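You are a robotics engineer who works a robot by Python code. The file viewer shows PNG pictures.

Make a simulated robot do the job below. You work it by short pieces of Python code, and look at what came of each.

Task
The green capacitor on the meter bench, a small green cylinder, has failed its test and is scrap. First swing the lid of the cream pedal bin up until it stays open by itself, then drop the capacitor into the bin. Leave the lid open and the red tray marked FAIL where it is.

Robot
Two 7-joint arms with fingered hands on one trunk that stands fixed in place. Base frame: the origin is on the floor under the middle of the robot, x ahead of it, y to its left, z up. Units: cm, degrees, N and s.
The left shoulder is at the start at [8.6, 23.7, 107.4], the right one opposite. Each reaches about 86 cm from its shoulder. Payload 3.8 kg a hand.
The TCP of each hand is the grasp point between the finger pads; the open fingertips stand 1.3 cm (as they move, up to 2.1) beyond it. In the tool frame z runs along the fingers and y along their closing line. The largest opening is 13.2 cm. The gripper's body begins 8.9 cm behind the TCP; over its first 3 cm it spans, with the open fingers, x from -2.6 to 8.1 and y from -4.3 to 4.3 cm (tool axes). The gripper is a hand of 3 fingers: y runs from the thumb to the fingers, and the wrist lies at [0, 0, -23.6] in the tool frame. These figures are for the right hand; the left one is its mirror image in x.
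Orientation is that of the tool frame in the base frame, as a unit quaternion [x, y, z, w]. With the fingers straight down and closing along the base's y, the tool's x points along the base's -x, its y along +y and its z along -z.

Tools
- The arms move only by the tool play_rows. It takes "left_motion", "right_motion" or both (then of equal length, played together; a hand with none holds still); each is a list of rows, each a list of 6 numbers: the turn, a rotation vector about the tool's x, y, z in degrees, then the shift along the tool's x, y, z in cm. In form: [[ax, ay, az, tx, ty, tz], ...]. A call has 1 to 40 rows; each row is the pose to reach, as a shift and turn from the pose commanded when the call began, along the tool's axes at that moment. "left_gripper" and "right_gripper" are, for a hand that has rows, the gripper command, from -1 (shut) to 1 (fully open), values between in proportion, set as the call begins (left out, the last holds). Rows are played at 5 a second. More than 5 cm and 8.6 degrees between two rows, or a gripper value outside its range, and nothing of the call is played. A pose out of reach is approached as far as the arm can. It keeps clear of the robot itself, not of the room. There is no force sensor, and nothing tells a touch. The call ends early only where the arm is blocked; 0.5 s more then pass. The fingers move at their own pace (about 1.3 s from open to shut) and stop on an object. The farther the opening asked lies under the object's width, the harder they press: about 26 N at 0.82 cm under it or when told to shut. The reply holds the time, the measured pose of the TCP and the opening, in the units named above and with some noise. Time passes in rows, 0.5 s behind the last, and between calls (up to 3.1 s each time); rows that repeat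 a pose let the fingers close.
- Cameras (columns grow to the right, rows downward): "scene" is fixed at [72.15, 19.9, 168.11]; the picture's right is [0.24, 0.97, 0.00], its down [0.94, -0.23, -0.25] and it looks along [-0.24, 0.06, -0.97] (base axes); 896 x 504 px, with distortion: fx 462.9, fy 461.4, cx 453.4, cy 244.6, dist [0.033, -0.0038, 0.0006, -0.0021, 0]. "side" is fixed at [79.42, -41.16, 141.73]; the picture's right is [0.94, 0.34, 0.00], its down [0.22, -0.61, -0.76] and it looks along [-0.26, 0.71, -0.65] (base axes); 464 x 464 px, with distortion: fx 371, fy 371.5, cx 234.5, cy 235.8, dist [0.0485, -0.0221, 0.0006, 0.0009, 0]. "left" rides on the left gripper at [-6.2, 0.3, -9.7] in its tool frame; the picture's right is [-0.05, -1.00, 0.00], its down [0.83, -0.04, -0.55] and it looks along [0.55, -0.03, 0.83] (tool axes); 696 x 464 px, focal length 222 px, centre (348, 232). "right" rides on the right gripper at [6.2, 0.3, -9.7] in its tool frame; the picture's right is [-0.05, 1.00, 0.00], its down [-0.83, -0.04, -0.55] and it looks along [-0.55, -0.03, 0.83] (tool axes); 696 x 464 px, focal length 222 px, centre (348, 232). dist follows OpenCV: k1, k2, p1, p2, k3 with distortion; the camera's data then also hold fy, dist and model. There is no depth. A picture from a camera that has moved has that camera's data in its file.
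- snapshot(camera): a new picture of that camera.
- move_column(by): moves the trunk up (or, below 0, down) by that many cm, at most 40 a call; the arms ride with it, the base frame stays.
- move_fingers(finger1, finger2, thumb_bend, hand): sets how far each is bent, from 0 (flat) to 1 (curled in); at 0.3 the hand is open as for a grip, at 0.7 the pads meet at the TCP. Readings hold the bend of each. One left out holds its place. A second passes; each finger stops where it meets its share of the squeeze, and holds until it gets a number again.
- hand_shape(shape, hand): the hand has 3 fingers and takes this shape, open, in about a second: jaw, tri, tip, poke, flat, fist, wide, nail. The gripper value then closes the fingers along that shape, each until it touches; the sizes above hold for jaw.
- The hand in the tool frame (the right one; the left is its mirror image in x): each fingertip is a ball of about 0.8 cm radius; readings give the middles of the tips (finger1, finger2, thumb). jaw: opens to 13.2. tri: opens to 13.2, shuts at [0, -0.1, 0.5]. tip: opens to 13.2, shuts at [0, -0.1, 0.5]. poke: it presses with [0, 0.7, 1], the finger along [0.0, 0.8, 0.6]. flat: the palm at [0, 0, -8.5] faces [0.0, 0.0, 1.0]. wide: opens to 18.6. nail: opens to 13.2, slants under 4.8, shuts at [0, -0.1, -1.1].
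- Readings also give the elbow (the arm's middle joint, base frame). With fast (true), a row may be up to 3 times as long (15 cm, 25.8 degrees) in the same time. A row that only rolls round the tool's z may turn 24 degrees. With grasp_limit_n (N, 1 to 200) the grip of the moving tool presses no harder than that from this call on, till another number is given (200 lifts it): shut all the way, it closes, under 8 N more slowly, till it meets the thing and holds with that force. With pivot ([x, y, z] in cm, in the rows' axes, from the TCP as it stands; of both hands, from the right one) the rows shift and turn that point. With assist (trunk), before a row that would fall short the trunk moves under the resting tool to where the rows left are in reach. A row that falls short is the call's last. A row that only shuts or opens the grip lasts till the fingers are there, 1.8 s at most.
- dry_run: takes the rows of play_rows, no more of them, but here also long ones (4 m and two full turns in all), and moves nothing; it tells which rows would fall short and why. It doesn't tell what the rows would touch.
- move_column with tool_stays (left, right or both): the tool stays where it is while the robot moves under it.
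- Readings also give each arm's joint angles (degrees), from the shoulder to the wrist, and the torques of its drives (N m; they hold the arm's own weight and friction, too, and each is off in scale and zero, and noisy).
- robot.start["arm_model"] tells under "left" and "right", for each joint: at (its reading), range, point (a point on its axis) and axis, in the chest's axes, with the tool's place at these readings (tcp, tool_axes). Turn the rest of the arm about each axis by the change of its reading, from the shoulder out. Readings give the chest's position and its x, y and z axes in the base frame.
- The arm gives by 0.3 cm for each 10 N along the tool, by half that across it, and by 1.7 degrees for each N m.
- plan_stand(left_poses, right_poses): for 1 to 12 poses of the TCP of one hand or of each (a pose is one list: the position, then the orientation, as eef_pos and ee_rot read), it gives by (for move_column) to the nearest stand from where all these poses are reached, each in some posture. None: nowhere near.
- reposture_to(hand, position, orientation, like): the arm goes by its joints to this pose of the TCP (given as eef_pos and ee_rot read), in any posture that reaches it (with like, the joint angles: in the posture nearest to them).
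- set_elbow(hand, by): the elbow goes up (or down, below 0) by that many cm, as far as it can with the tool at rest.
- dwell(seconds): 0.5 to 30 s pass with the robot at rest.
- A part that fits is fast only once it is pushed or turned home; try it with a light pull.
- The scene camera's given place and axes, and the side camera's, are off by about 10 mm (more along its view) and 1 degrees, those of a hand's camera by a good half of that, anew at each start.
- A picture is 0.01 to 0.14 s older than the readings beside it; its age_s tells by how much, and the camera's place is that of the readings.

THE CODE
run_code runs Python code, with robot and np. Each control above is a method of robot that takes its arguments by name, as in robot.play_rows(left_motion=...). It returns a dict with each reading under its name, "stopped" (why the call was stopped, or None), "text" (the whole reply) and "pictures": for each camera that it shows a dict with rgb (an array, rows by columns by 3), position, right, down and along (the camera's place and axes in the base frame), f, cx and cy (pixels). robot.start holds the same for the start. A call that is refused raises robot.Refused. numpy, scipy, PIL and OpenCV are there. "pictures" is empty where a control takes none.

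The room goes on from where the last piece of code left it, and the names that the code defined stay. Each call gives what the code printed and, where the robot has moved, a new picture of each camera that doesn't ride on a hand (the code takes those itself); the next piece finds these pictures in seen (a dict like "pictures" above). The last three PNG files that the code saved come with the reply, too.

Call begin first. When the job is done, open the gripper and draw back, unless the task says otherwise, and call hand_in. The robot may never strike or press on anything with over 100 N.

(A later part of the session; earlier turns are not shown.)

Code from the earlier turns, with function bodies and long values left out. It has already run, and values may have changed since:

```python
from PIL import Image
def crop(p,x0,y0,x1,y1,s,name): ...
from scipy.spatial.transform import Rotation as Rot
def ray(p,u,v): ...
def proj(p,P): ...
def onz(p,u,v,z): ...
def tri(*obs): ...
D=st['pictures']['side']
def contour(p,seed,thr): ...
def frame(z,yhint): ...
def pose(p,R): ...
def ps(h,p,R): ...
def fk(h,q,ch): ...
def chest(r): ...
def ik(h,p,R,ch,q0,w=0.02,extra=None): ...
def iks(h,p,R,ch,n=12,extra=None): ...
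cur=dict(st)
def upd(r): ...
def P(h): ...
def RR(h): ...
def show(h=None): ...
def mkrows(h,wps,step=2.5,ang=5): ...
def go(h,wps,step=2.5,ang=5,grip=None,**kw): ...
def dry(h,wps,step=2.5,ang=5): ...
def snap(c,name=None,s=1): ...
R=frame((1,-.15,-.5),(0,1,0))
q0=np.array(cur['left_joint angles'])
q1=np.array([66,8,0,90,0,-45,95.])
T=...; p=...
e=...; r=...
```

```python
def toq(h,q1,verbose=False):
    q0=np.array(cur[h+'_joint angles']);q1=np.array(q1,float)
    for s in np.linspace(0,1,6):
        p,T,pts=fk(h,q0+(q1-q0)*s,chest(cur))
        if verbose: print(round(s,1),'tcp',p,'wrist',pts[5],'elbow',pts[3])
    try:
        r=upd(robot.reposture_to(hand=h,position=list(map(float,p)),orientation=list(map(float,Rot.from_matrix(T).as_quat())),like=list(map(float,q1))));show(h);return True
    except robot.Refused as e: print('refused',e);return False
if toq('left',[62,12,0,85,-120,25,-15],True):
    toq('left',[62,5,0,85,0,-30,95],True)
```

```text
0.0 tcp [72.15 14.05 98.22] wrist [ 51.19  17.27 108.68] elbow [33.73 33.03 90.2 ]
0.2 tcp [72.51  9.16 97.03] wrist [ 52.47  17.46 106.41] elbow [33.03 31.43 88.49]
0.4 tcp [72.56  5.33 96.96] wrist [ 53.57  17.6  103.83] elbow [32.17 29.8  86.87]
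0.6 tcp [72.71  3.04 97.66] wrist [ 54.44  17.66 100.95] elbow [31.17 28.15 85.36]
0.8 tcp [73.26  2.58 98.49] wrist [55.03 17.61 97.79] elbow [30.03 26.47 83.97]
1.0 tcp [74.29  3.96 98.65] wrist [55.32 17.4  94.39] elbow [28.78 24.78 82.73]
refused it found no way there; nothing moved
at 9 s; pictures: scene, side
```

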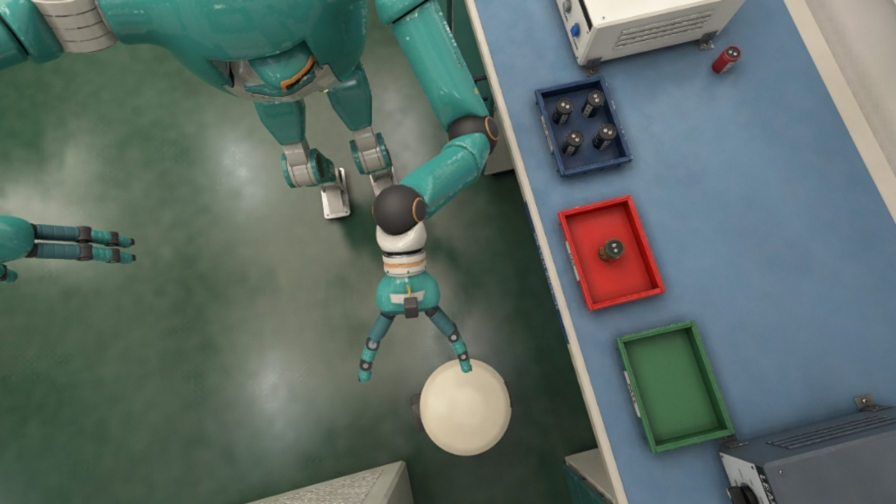

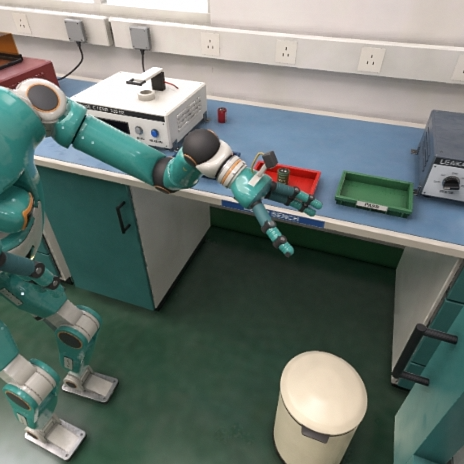

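```python
def qwps(h,q1,n=5):
    q0=np.array(cur[h+'_joint angles']);q1=np.array(q1,float)
    return [fk(h,q0+(q1-q0)*s,chest(cur))[:2] for s in np.linspace(0,1,n+1)[1:]]
w=qwps('left',[62,12,0,85,-120,25,-15])
dry('left',w)
go('left',w)
```

```text
every row is in reach
left fingertips at the last pose, as now bent (base frame): [[74.7, 1.2, 91.8], [73.3, -0.5, 92.9], [75.7, 7.2, 105.5]]
left p [74.44  4.08 98.78] z [ 0.8  -0.57  0.18] y [-0.12 -0.45 -0.88] w 13.19 elbow [28.31, 19.27, 82.4] q [63.5, 0.8, 13.5, 85.0, -121.9, 35.4, -27.2]
chest [3.87, -0.07, 108.01] pitch 26.2 [-38.0, 10.1] stopped None
at 15 s; pictures: scene, side
```

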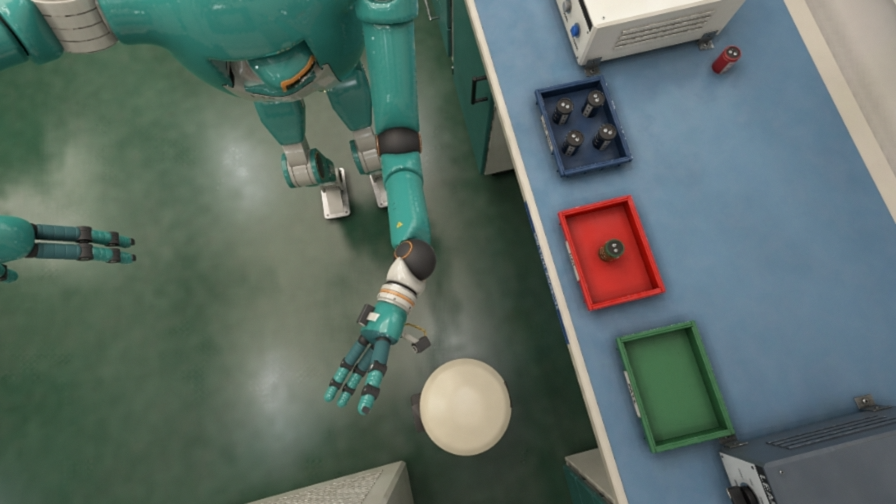

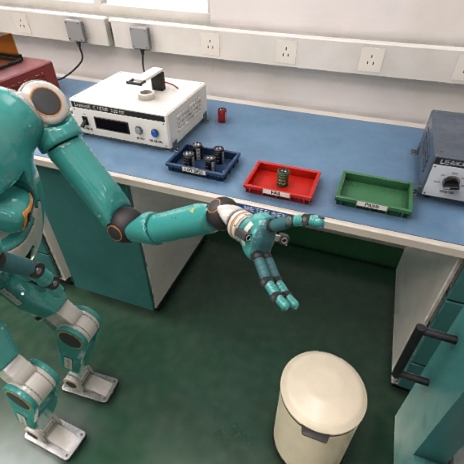

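```python
ok=toq('left',[62,5,0,85,-10,-30,60],True)
r=upd(robot.move_column(by=-15));show()
```

```text
0.0 tcp [74.37  3.95 98.74] wrist [55.39 17.37 94.46] elbow [28.04 19.17 82.48]
0.2 tcp [ 73.68   5.56 104.4 ] wrist [55.24 16.48 94.43] elbow [28.03 19.53 82.41]
0.4 tcp [ 74.13   8.89 106.59] wrist [55.06 15.59 94.34] elbow [28.01 19.9  82.33]
0.6 tcp [ 75.7   11.69 104.9 ] wrist [54.85 14.71 94.18] elbow [27.99 20.26 82.26]
0.8 tcp [77.38 12.03 99.97] wrist [54.6  13.83 93.95] elbow [27.95 20.63 82.18]
1.0 tcp [77.61  9.01 93.36] wrist [54.31 12.97 93.64] elbow [27.91 21.   82.1 ]
left p [77.56  8.96 93.32] z [ 0.99 -0.16 -0.01] y [0.13 0.71 0.69] w 13.19 elbow [27.93, 20.69, 81.96] q [62.0, 4.4, 0.4, 85.3, -10.2, -30.3, 59.4]
chest [3.88, -0.09, 107.97] pitch 26.3 [-38.0, 10.1] stopped None
left p [77.55  9.07 78.36] z [ 0.99 -0.17 -0.01] y [0.13 0.71 0.7 ] w 13.19 elbow [27.49, 16.4, 65.87] q [68.2, -2.8, 10.2, 92.9, -3.8, -32.0, 40.5]
right p [ 47.92 -27.09  93.1 ] z [ 0.  0. -1.] y [0. 1. 0.] w 13.18 elbow [30.91, -47.63, 102.95] q [128.9, 84.1, -54.9, 103.9, 112.1, -115.3, -33.2]
chest [6.77, 0.11, 93.77] pitch 36.4 [-23.0, 25.1] stopped None
at 20 s; pictures: scene, side
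```

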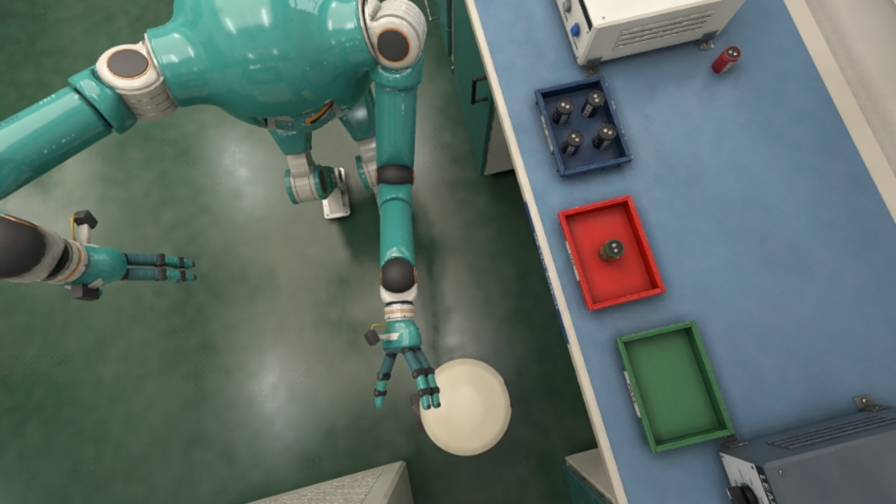

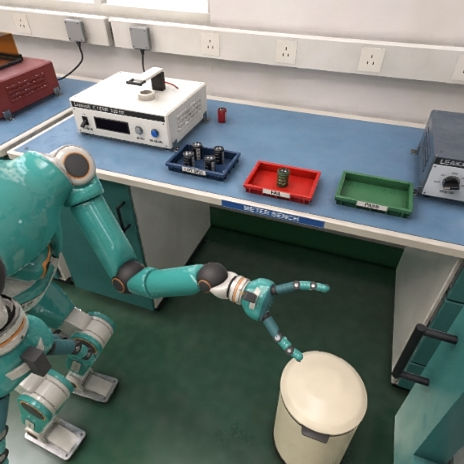

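```python
r=upd(robot.move_column(by=-12));show()
if cur['left_elbow'][1]<30 and not cur['stopped']:
    r=upd(robot.move_column(by=cur['trunk travel left (down, up)'][0]));show()
L1=snap('left','a.png',1.5);R1=snap('right','b.png',1.5)
```

```text
left p [77.67  9.12 66.48] z [ 0.99 -0.17 -0.01] y [0.13 0.71 0.7 ] w 13.19 elbow [27.91, 13.82, 51.96] q [71.8, -6.6, 13.1, 102.1, -2.0, -36.7, 32.9]
right p [ 47.98 -27.03  81.06] z [ 0.  0. -1.] y [0. 1. 0.] w 13.18 elbow [32.61, -48.84, 90.7] q [142.4, 89.6, -59.4, 110.2, 116.9, -114.9, -29.3]
chest [10.21, 0.04, 81.23] pitch 43.7 [-11.0, 37.1] stopped None
left p [77.52  8.98 55.57] z [ 0.99 -0.17 -0.01] y [0.13 0.71 0.7 ] w 13.19 elbow [28.21, 12.96, 40.82] q [71.2, -8.7, 12.9, 107.9, -1.3, -37.7, 29.9]
right p [ 47.93 -27.01  70.04] z [-0.  0. -1.] y [0. 1. 0.] w 13.18 elbow [34.33, -49.45, 79.95] q [144.4, 92.8, -56.3, 116.2, 119.9, -114.9, -25.3]
chest [13.14, 0.04, 71.05] pitch 47.6 [0.0, 48.1] stopped None
at 24 s; pictures: scene, side, a.png, b.png
```

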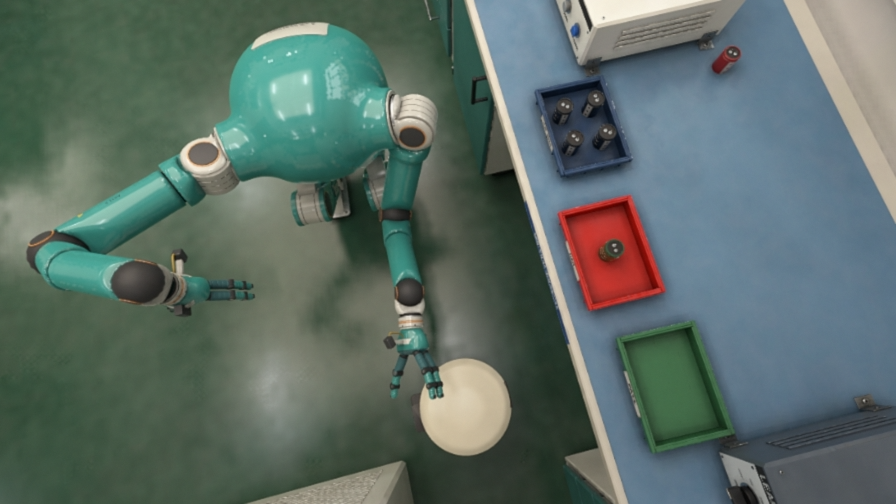

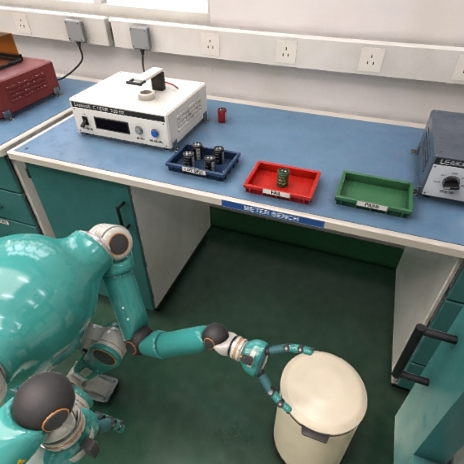

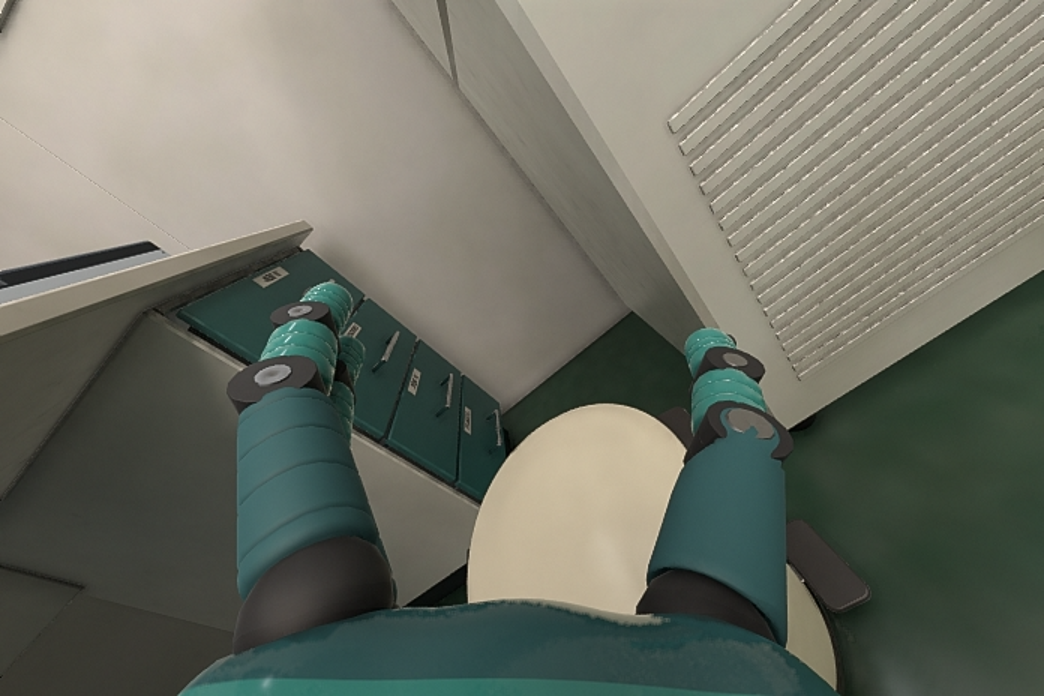

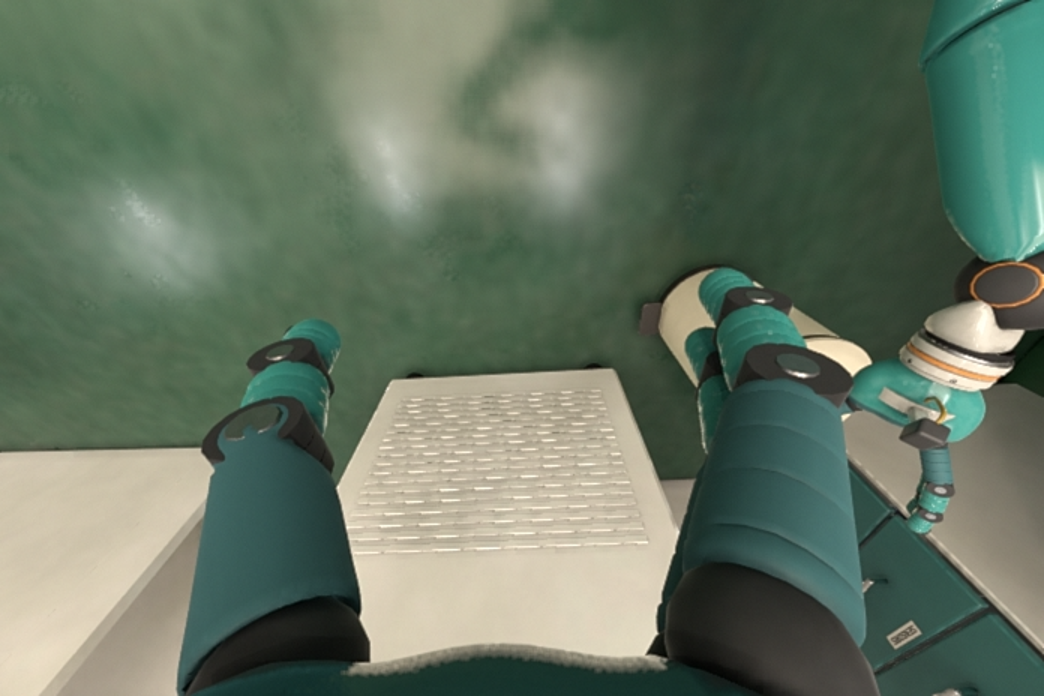

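```python
Rl=frame((.87,0,-.5),(0,1,0))
dry('left',[((72,2,45),Rl)])
go('left',[((72,2,45),Rl)])
L2=snap('left','a.png',1.5)
Rg=frame((.6,.55,-.58),(-.6,.7,0))
dry('right',[((55,-25,55),Rg),((67,-19,36),Rg)])
```

```text
every row is in reach
left fingertips at the last pose, as now bent (base frame): [[73.1, 9.4, 45.6], [71.9, 9.4, 43.5], [72.5, -5.5, 44.6]]
left p [72.08  1.85 44.91] z [ 0.87 -0.   -0.49] y [-0.    1.   -0.01] w 13.19 elbow [26.24, 8.69, 42.01] q [70.7, -16.3, -0.9, 103.5, -35.5, -64.9, 101.7]
chest [13.11, -0.1, 70.98] pitch 47.6 [0.0, 48.1] stopped None
every row is in reach
right fingertips at the last pose, as now bent (base frame): [[61.9, -13.6, 34.9], [63.0, -12.7, 36.8], [72.4, -24.3, 35.7]]
at 27 s; pictures: scene, side, a.png
```

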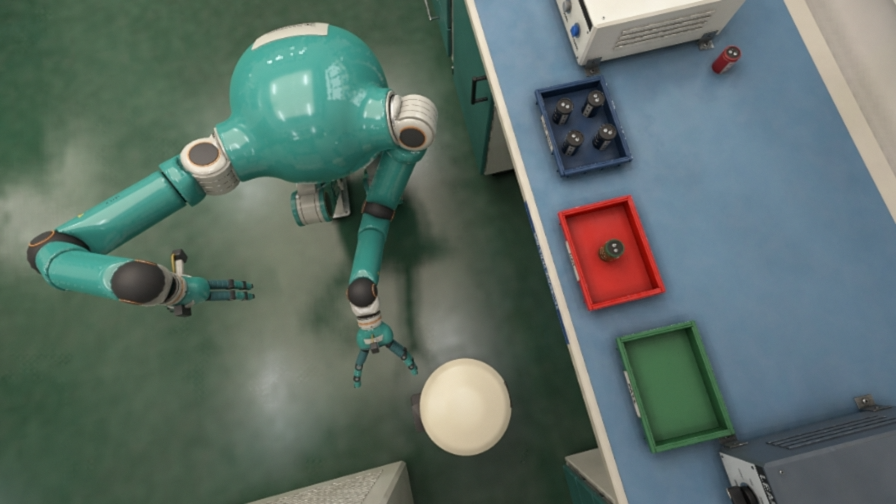

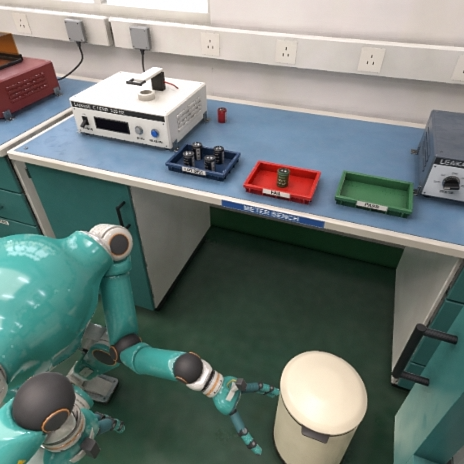

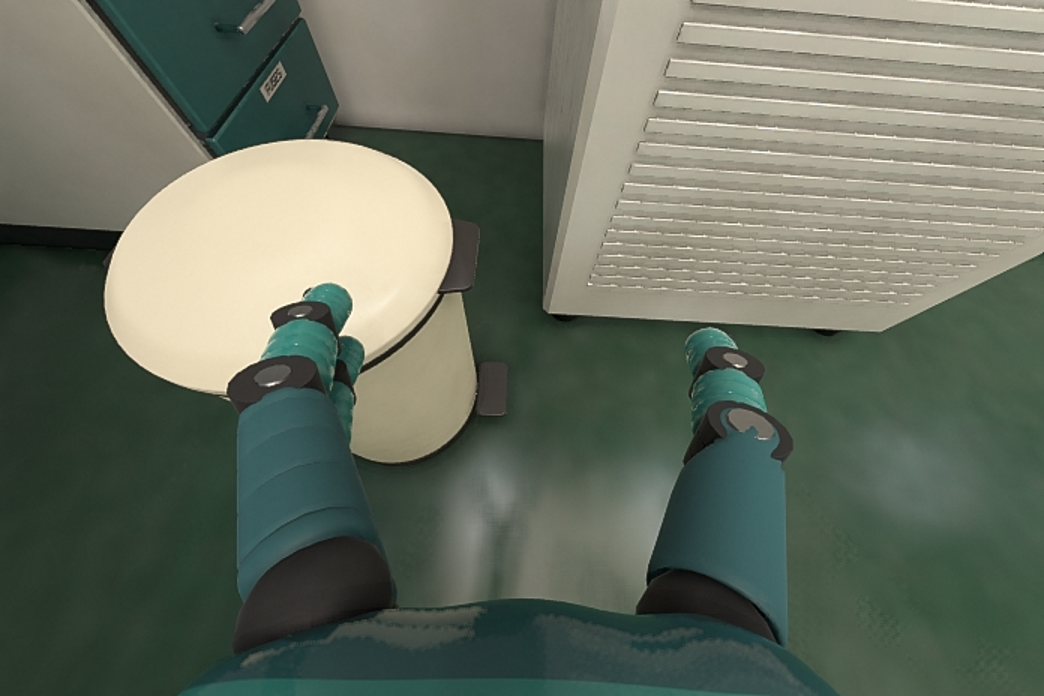

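```python
go('right',[((55,-27,55),Rg),((68,-22,37),Rg)])
R2=snap('right','a.png',1.5)
Rl=frame((.94,0,-.34),(0,1,0))
go('left',[((70,0,36),Rl)])
L3=snap('left','b.png',1.5)
```

```text
right p [ 68.08 -21.99  37.11] z [ 0.6   0.55 -0.58] y [-0.67  0.74  0.01] w 13.18 elbow [34.26, -51.05, 67.04] q [97.1, 87.6, -80.4, 105.0, 39.8, -4.8, -48.6]
chest [13.11, -0.09, 70.98] pitch 47.6 [0.0, 48.1] stopped None
left p [69.97 -0.02 35.85] z [ 0.94 -0.   -0.34] y [0. 1. 0.] w 13.19 elbow [23.6, 17.05, 38.14] q [60.4, -1.2, -20.0, 94.0, -47.1, -50.6, 135.5]
chest [13.11, -0.09, 70.97] pitch 47.6 [0.0, 48.1] stopped None
at 34 s; pictures: scene, side, a.png, b.png
```

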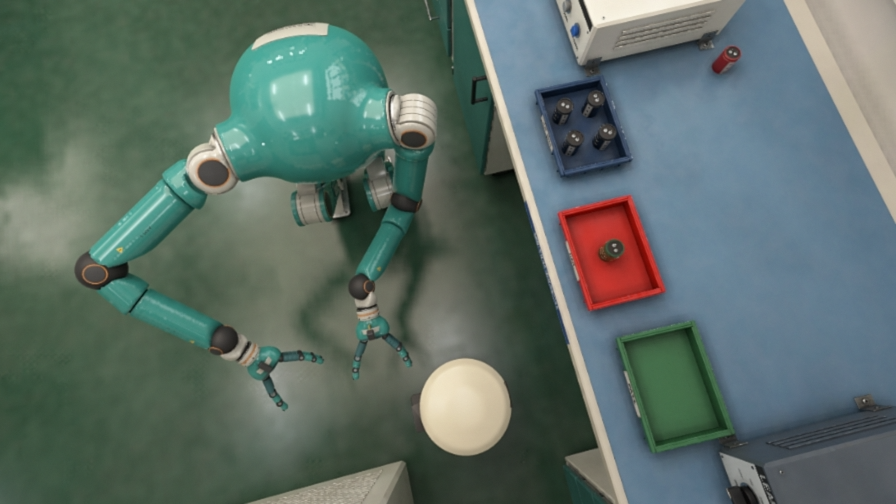

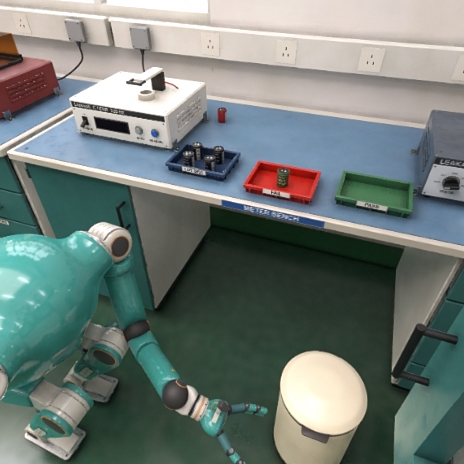

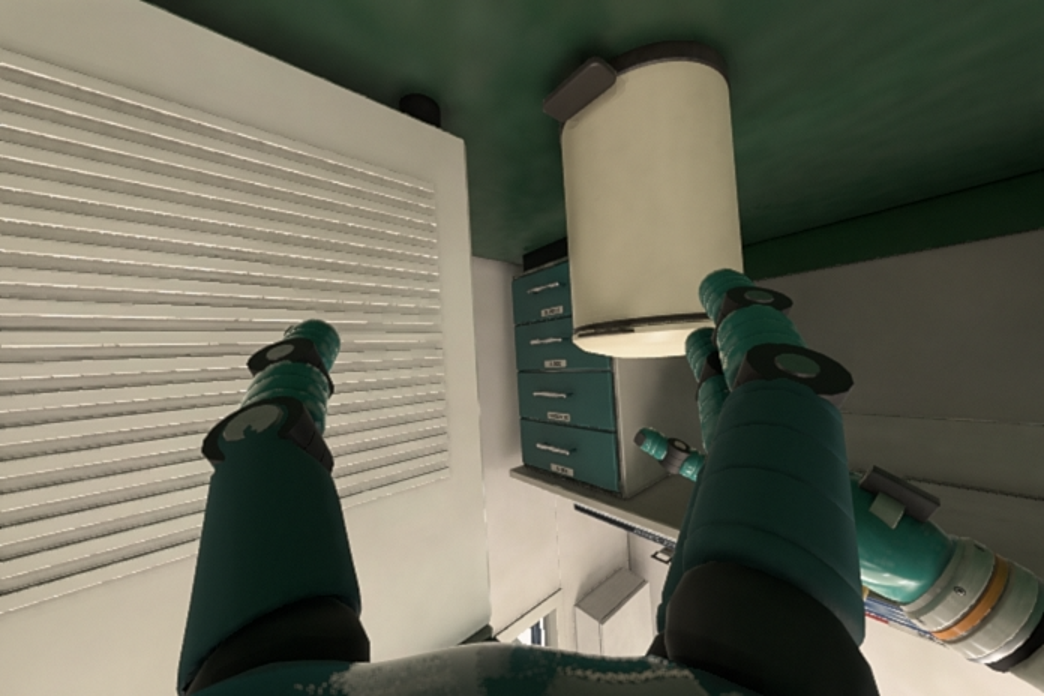

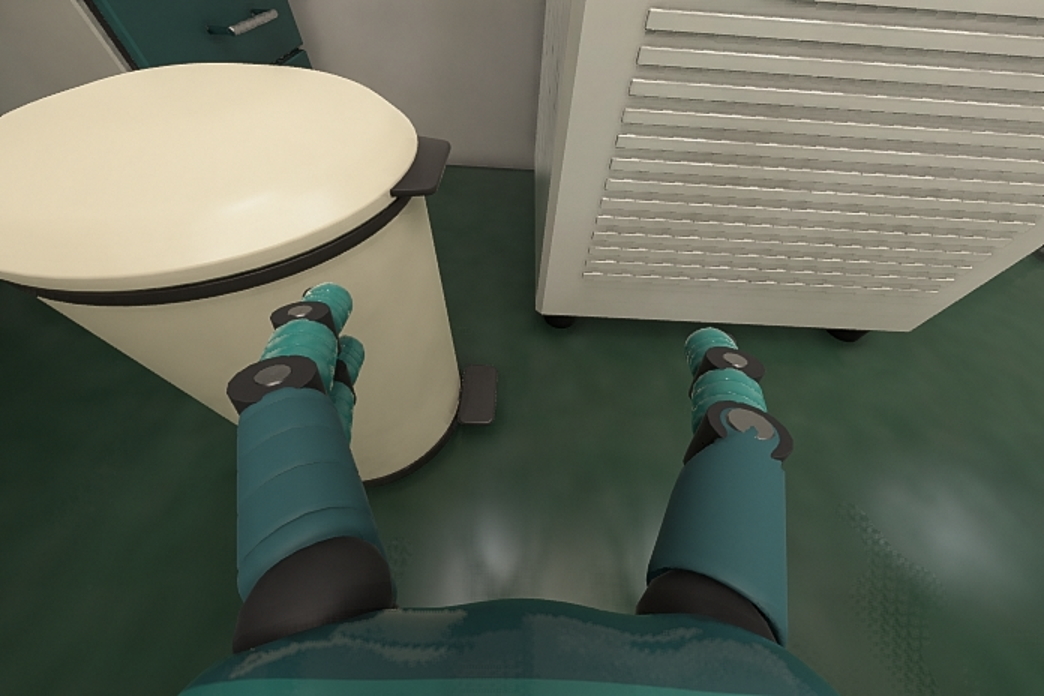

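```python
crop(L2,270,130,350,210,10,'a.png')
crop(L3,240,75,320,155,10,'b.png')
crop(R2,370,190,490,250,8,'c.png')
for p in (L2,L3,R2): print(p['position'])
```

```text
[66.75  2.18 55.03]
[62.79  0.26 44.83]
[ 59.35 -29.42  37.65]
at 34 s; pictures: a.png, b.png, c.png
```

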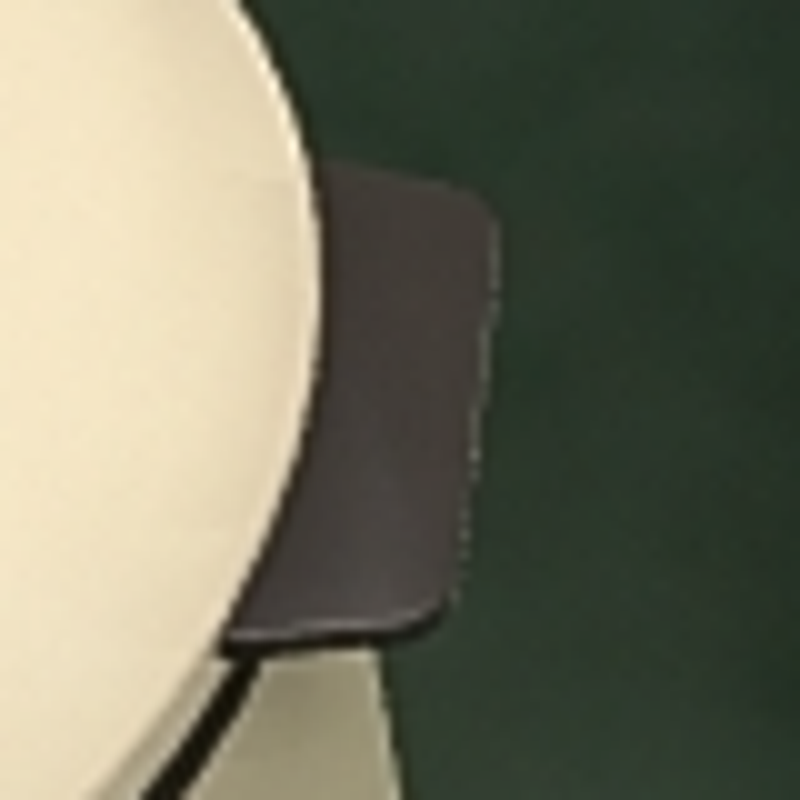

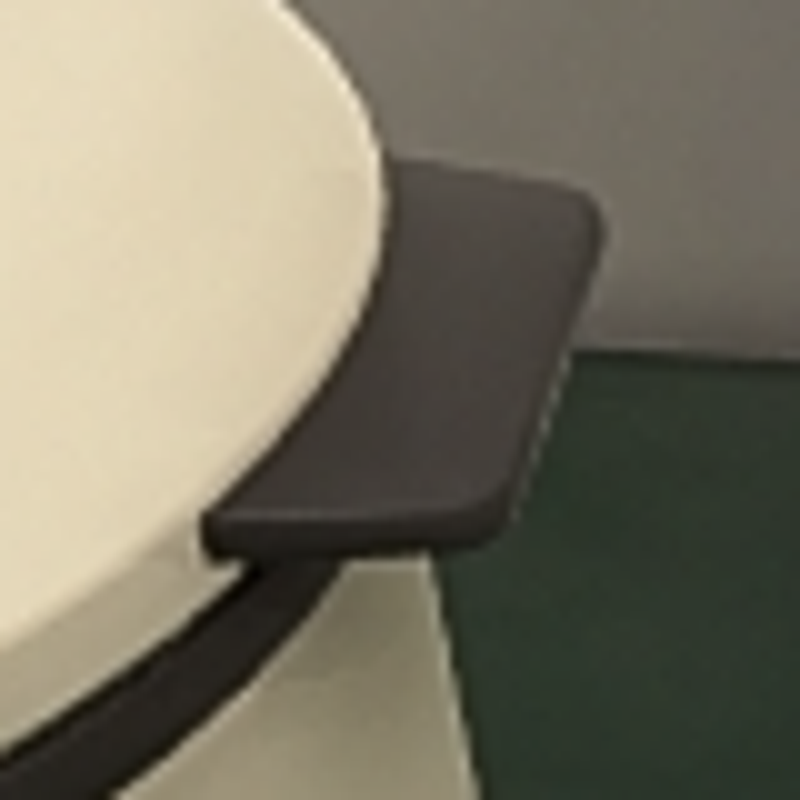

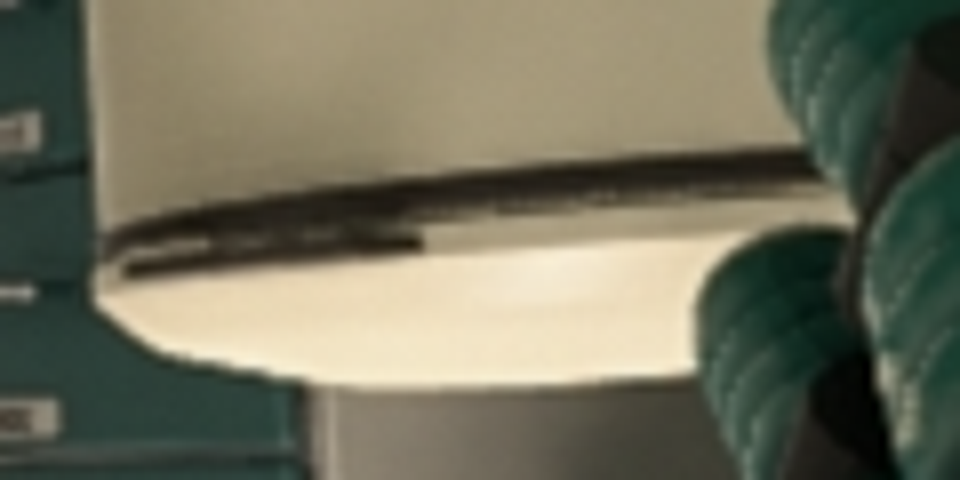

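```python
print('near root',tri((L2,270+22.3,130+63.2),(L3,240+20.5,75+51.5),(R2,370+422/8,190+250/8)))
print('near root LL',tri((L2,270+22.3,130+63.2),(L3,240+20.5,75+51.5)))
print('near outer',tri((L2,270+45.5,130+61),(L3,240+51.5,75+50)))
print('far outer',tri((L2,270+50,130+19.5),(L3,240+61.5,75+19.5),(R2,370+122/8,190+277/8)))
print('far outer LL',tri((L2,270+50,130+19.5),(L3,240+61.5,75+19.5)))
for z in (32,33,34,35):
    print(z,'L2',onz(L2,292.3,193.2,z),onz(L2,315.5,191,z),onz(L2,320,149.5,z),'L3',onz(L3,260.5,126.5,z),onz(L3,291.5,125,z),onz(L3,301.5,94.5,z), 'D',onz(D,250+308/6,330+625/6,z),onz(D,250+460/6,330+684/6,z))
```

```text
near root (array([81.27,  7.57, 34.93]), [0.12, 0.38, 0.34])
near root LL (array([81.91,  7.88, 34.13]), [0.03, 0.03])
near outer (array([82.39,  5.26, 34.15]), [0.07, 0.07])
far outer (array([88.08,  5.08, 34.91]), [0.16, 0.46, 0.42])
far outer LL (array([89.2 ,  5.33, 33.94]), [0.07, 0.07])
32 L2 [83.45  8.5  32.  ] [83.98  5.64 32.  ] [91.24  5.69 32.  ] L3 [85.74  9.37 32.  ] [86.37  6.19 32.  ] [93.95  6.16 32.  ] D [82.08  5.6  32.  ] [89.04  5.54 32.  ]
33 L2 [82.72  8.22 33.  ] [83.23  5.49 33.  ] [90.18  5.53 33.  ] L3 [83.95  8.66 33.  ] [84.54  5.73 33.  ] [91.52  5.7  33.  ] D [82.06  5.17 33.  ] [88.95  5.12 33.  ]
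34 L2 [82.    7.95 34.  ] [82.48  5.34 34.  ] [89.12  5.38 34.  ] L3 [82.17  7.95 34.  ] [82.7   5.26 34.  ] [89.09  5.24 34.  ] D [82.03  4.75 34.  ] [88.87  4.69 34.  ]
35 L2 [81.27  7.67 35.  ] [81.73  5.19 35.  ] [88.05  5.23 35.  ] L3 [80.38  7.24 35.  ] [80.86  4.8  35.  ] [86.66  4.78 35.  ] D [82.01  4.32 35.  ] [88.78  4.27 35.  ]
at 34 s; pictures: none, as the robot has not moved
```

```python
F1=np.array([-1.21,7.38,0.55])
def tipw(h='left'): return P(h)+RR(h)@np.array(cur[h+'_fingertips'][0])
def fw(tip,R): return (np.array(tip,float)-R@F1,R)
Ra=frame((.96,0.03,-.26),(0,1,0))
dry('left',[fw((72,4.5,31),Ra),fw((84.5,5.5,31),Ra)])
go('left',[fw((72,4.5,31),Ra),fw((79,5.0,31),Ra)],step=2)
print(tipw())
L4=snap('left','a.png',1.5);R4=snap('right','b.png',1.5)
```

```text
left hand would fall short: row 8, 9 (row 8: joint 7 at its end (1 is at the shoulder); short by 0.3 cm and 0.0 degrees; another posture of the arm reaches the last pose; with assist the robot looks for a place from which the rows are in reach)
left fingertips at the last pose, as now bent (base frame): [[84.5, 5.7, 31.0], [83.8, 5.7, 28.7], [84.5, -9.2, 29.8]]
left p [78.66 -2.28 29.93] z [ 0.96  0.03 -0.26] y [-0.03  1.    0.01] w 13.19 elbow [32.24, 14.33, 42.19] q [77.5, -1.2, -17.8, 55.6, -69.8, -38.9, 170.6]
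chest [13.11, -0.09, 71.0] pitch 47.6 [0.0, 48.1] stopped None
[79.27  5.11 31.02]
at 36 s; pictures: scene, side, a.png, b.png
```

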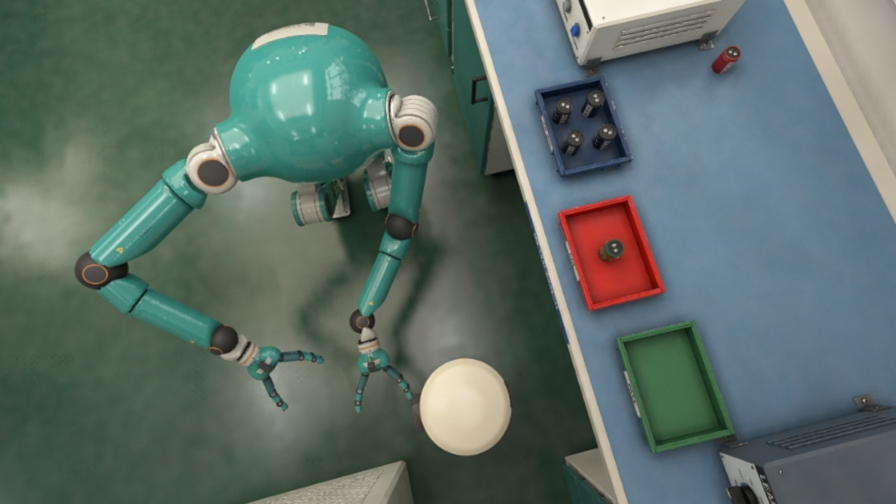

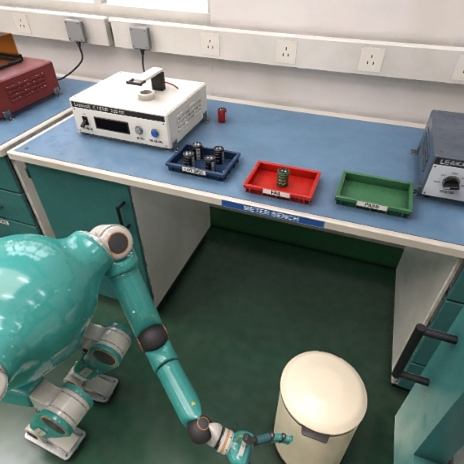

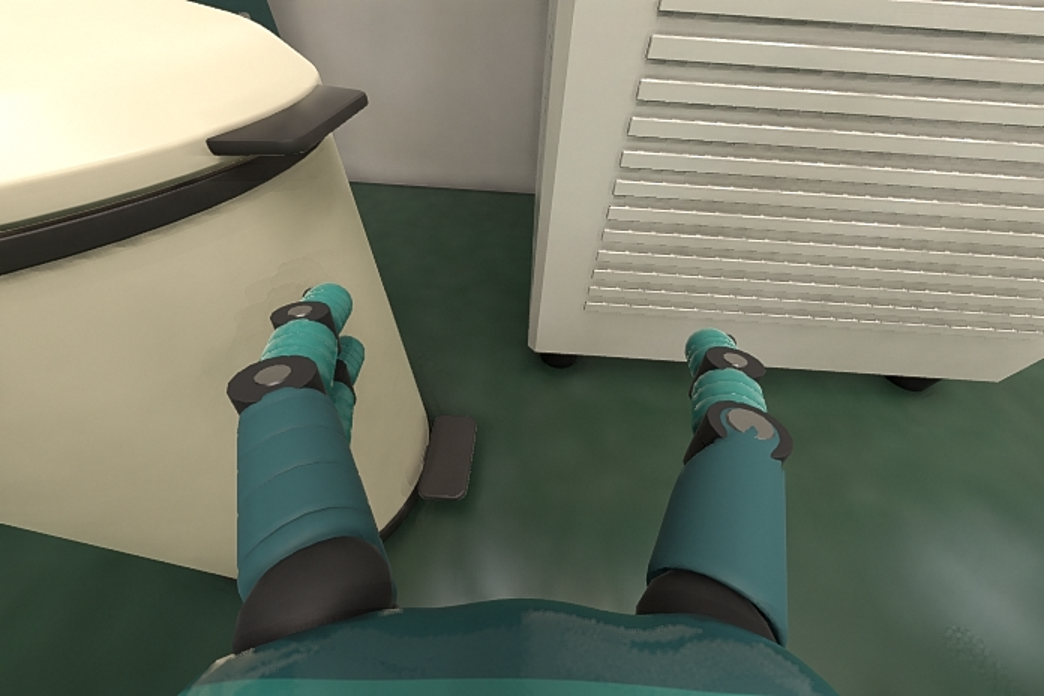

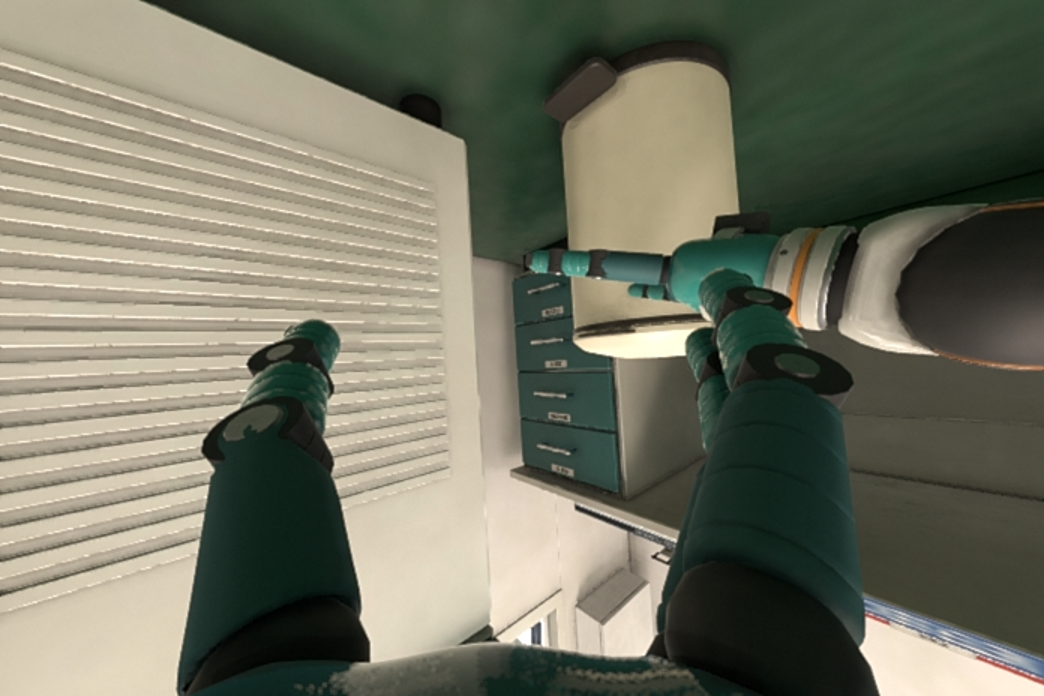

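```python
print('near root',tri((L2,292.3,193.2),(L3,260.5,126.5),(L4,207/1.5,140/1.5)))
print('near outer',tri((L2,315.5,191),(L3,291.5,125),(L4,302/1.5,143/1.5)))
print('far outer',tri((L2,320,149.5),(L3,301.5,94.5),(L4,367/1.5,91/1.5)))
print('tip proj',proj(L4,tipw())*1.5,proj(R4,tipw())*1.5)
def hand(pitch,yaw,roll):
    p,y,r=np.radians([pitch,yaw,roll])
    return frame((np.cos(p)*np.cos(y),np.cos(p)*np.sin(y),-np.sin(p)),(0,np.cos(r),np.sin(r)))
HY,HZ=32.5,33.3
def arc(a,rad=26.6,off=-0.7,x=84.5):
    a=np.radians(a);return np.array([x,HY-rad*np.cos(a)+off*np.sin(a),HZ+rad*np.sin(a)+off*np.cos(a)])
for pit,yaw,rol in [(15,0,30),(20,0,30),(20,-5,30),(25,0,20),(20,0,45)]:
    R=hand(pit,yaw,rol);print('--',pit,yaw,rol)
    dry('left',[fw((79,4.8,31),R),fw((84.5,5.6,31),R)]+[fw(arc(a),R) for a in range(0,100,10)],step=5,ang=8)
    q,e=ik('left',*fw((84.5,5.6,31),R),chest(cur),np.array(cur['left_joint angles']));print(q,e)
```

```text
near root (array([81.69,  7.79, 34.4 ]), [0.05, 0.12, 0.1])
near outer (array([82.25,  5.21, 34.32]), [0.08, 0.09, 0.07])
far outer (array([88.61,  5.26, 34.37]), [0.09, 0.2, 0.12])
tip proj [[307.21 286.78]] [[638.09 293.02]]
-- 15 0 30
every row is in reach
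left fingertips at the last pose, as now bent (base frame): [[84.3, 31.9, 59.9], [83.8, 33.1, 57.8], [82.0, 19.5, 51.9]]
[ 88.05   3.32 -24.05  33.67 -76.55 -33.92 164.57] 0.0009791384702457014
-- 20 0 30
every row is in reach
left fingertips at the last pose, as now bent (base frame): [[84.3, 31.9, 59.9], [83.6, 33.0, 57.9], [81.4, 19.4, 52.2]]
[ 85.64   3.33 -19.95  41.97 -62.   -33.68 146.02] 0.0007478820016283311
-- 20 -5 30
every row is in reach
left fingertips at the last pose, as now bent (base frame): [[84.3, 31.9, 59.9], [83.7, 33.1, 57.8], [80.4, 19.5, 52.5]]
[ 82.75   7.64 -24.27  48.81 -53.02 -30.93 140.93] 0.0012979019895855946
-- 25 0 20
every row is in reach
left fingertips at the last pose, as now bent (base frame): [[84.3, 31.9, 59.9], [83.4, 32.6, 57.8], [81.7, 18.1, 54.7]]
[ 86.29   2.95 -17.88  46.83 -47.6  -37.1  140.24] 0.0011395945183988604
-- 20 0 45
every row is in reach
left fingertips at the last pose, as now bent (base frame): [[84.3, 31.9, 59.9], [83.7, 33.5, 58.2], [80.4, 21.9, 49.5]]
[ 84.28   5.59 -23.28  42.66 -61.09 -33.77 134.18] 0.0011713780442200582
at 36 s; pictures: scene, side
```

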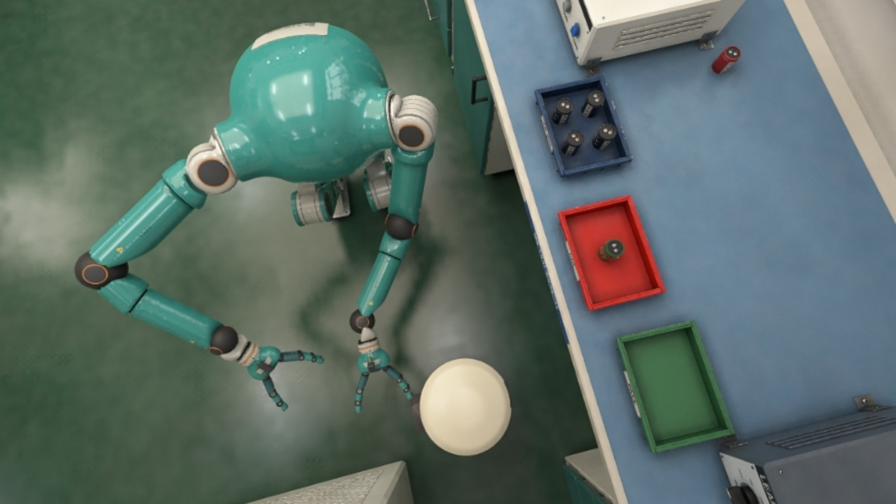

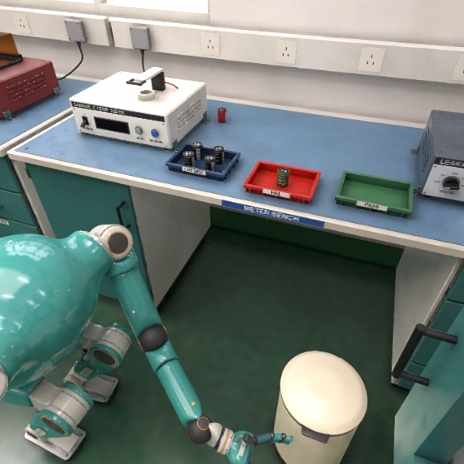

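```python
from PIL import ImageDraw
def mark(p,pts,name,s=1.5,box=None):
    im=Image.fromarray(p['rgb']);x0=y0=0
    if box: im=im.crop(box);x0,y0=box[:2]
    im=im.resize((int(im.width*s),int(im.height*s)),Image.BICUBIC);d=ImageDraw.Draw(im)
    for u,v in proj(p,pts):
        u=(u-x0+.5)*s;v=(v-y0+.5)*s;d.ellipse((u-3,v-3,u+3,v+3),outline=(255,0,255),width=2)
    im.save(name)
def tips(h='left'): return [P(h)+RR(h)@np.array(t) for t in cur[h+'_fingertips']]
mark(L4,tips(),'a.png',2,(100,120,600,360))
r=upd(robot.move_fingers(finger2=0.6,hand='left'));print(cur['left_bend'],cur['left_fingertips'])
Rb=hand(20,0,30)
go('left',[fw((79,5.0,31),Rb)],step=2,ang=4)
print(tips())
L5=snap('left');mark(L5,tips(),'b.png')
```

```text
[0.3, 0.55, 0.31] [[-1.21, 7.38, 0.55], [1.25, 3.14, 0.86], [-0.06, -7.46, 0.44]]
left p [76.53 -1.04 26.84] z [ 0.94 -0.   -0.34] y [0.16 0.88 0.45] w 13.43 elbow [31.31, 17.21, 40.93] q [73.9, 3.2, -22.9, 61.1, -57.2, -40.4, 136.0]
chest [13.11, -0.09, 71.01] pitch 47.6 [0.0, 48.1] stopped None
[array([78.62,  4.88, 30.94]), array([77.03,  1.78, 26.79]), array([75.74, -7.63, 23.41])]
at 39 s; pictures: scene, side, a.png, b.png
```

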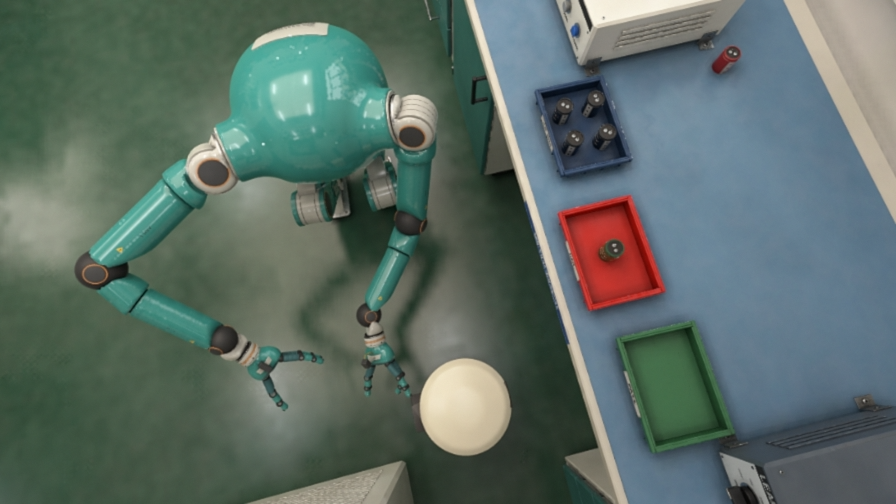

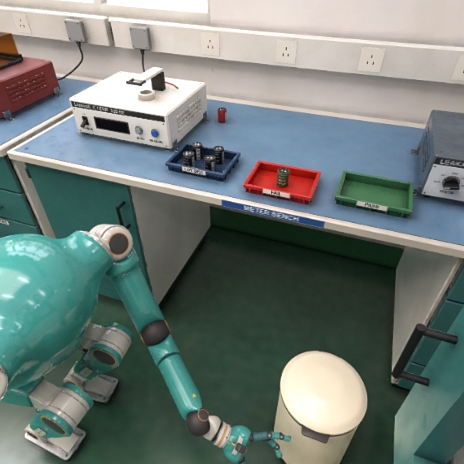

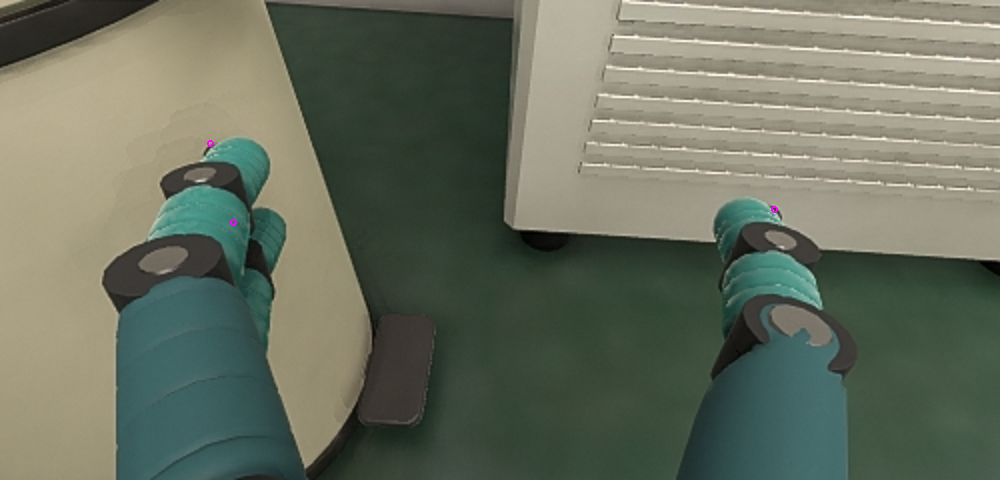

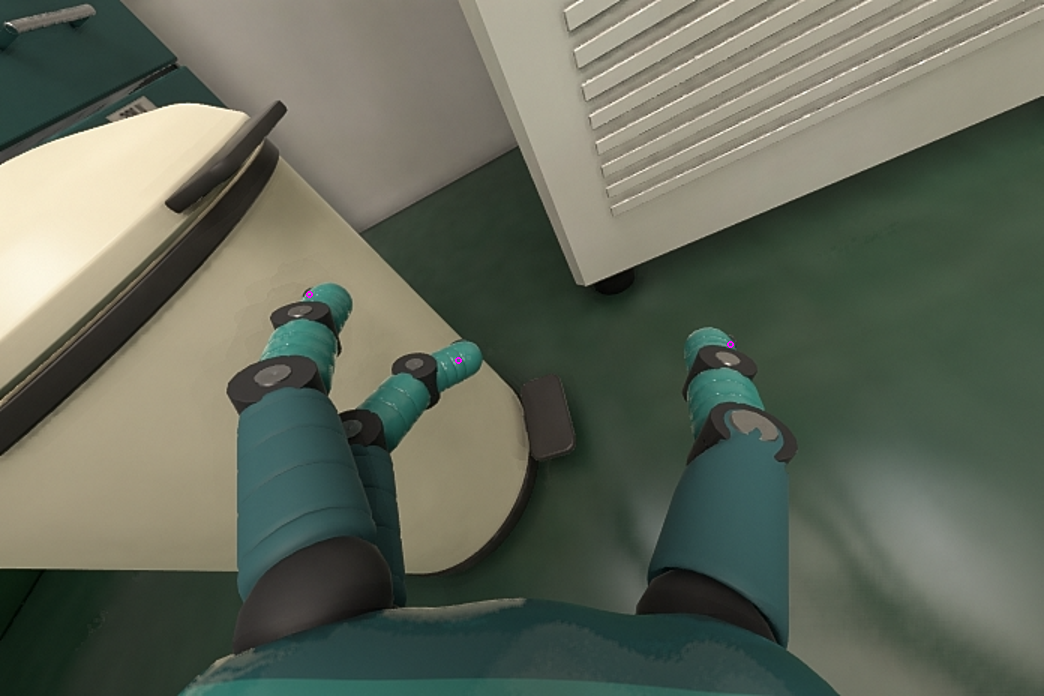

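```python
go('left',[fw((84.6,6.0,31.2),Rb)],step=1.2,ang=4)
print(tips())
L6=snap('left');mark(L6,tips(),'a.png')
R6=snap('right');crop(R6,340,140,500,260,6,'b.png')
D6=snap('side');crop(D6,260,390,370,464,8,'c.png')
```

```text
left p [82.72  0.33 27.23] z [ 0.94  0.   -0.34] y [0.16 0.88 0.45] w 13.43 elbow [36.53, 15.79, 44.91] q [85.4, 4.2, -20.3, 43.3, -60.1, -34.0, 144.4]
chest [13.11, -0.09, 71.01] pitch 47.6 [0.0, 48.1] stopped None
[array([84.79,  6.23, 31.37]), array([83.22,  3.15, 27.2 ]), array([81.95, -6.24, 23.76])]
at 41 s; pictures: scene, side, a.png, b.png, c.png
```

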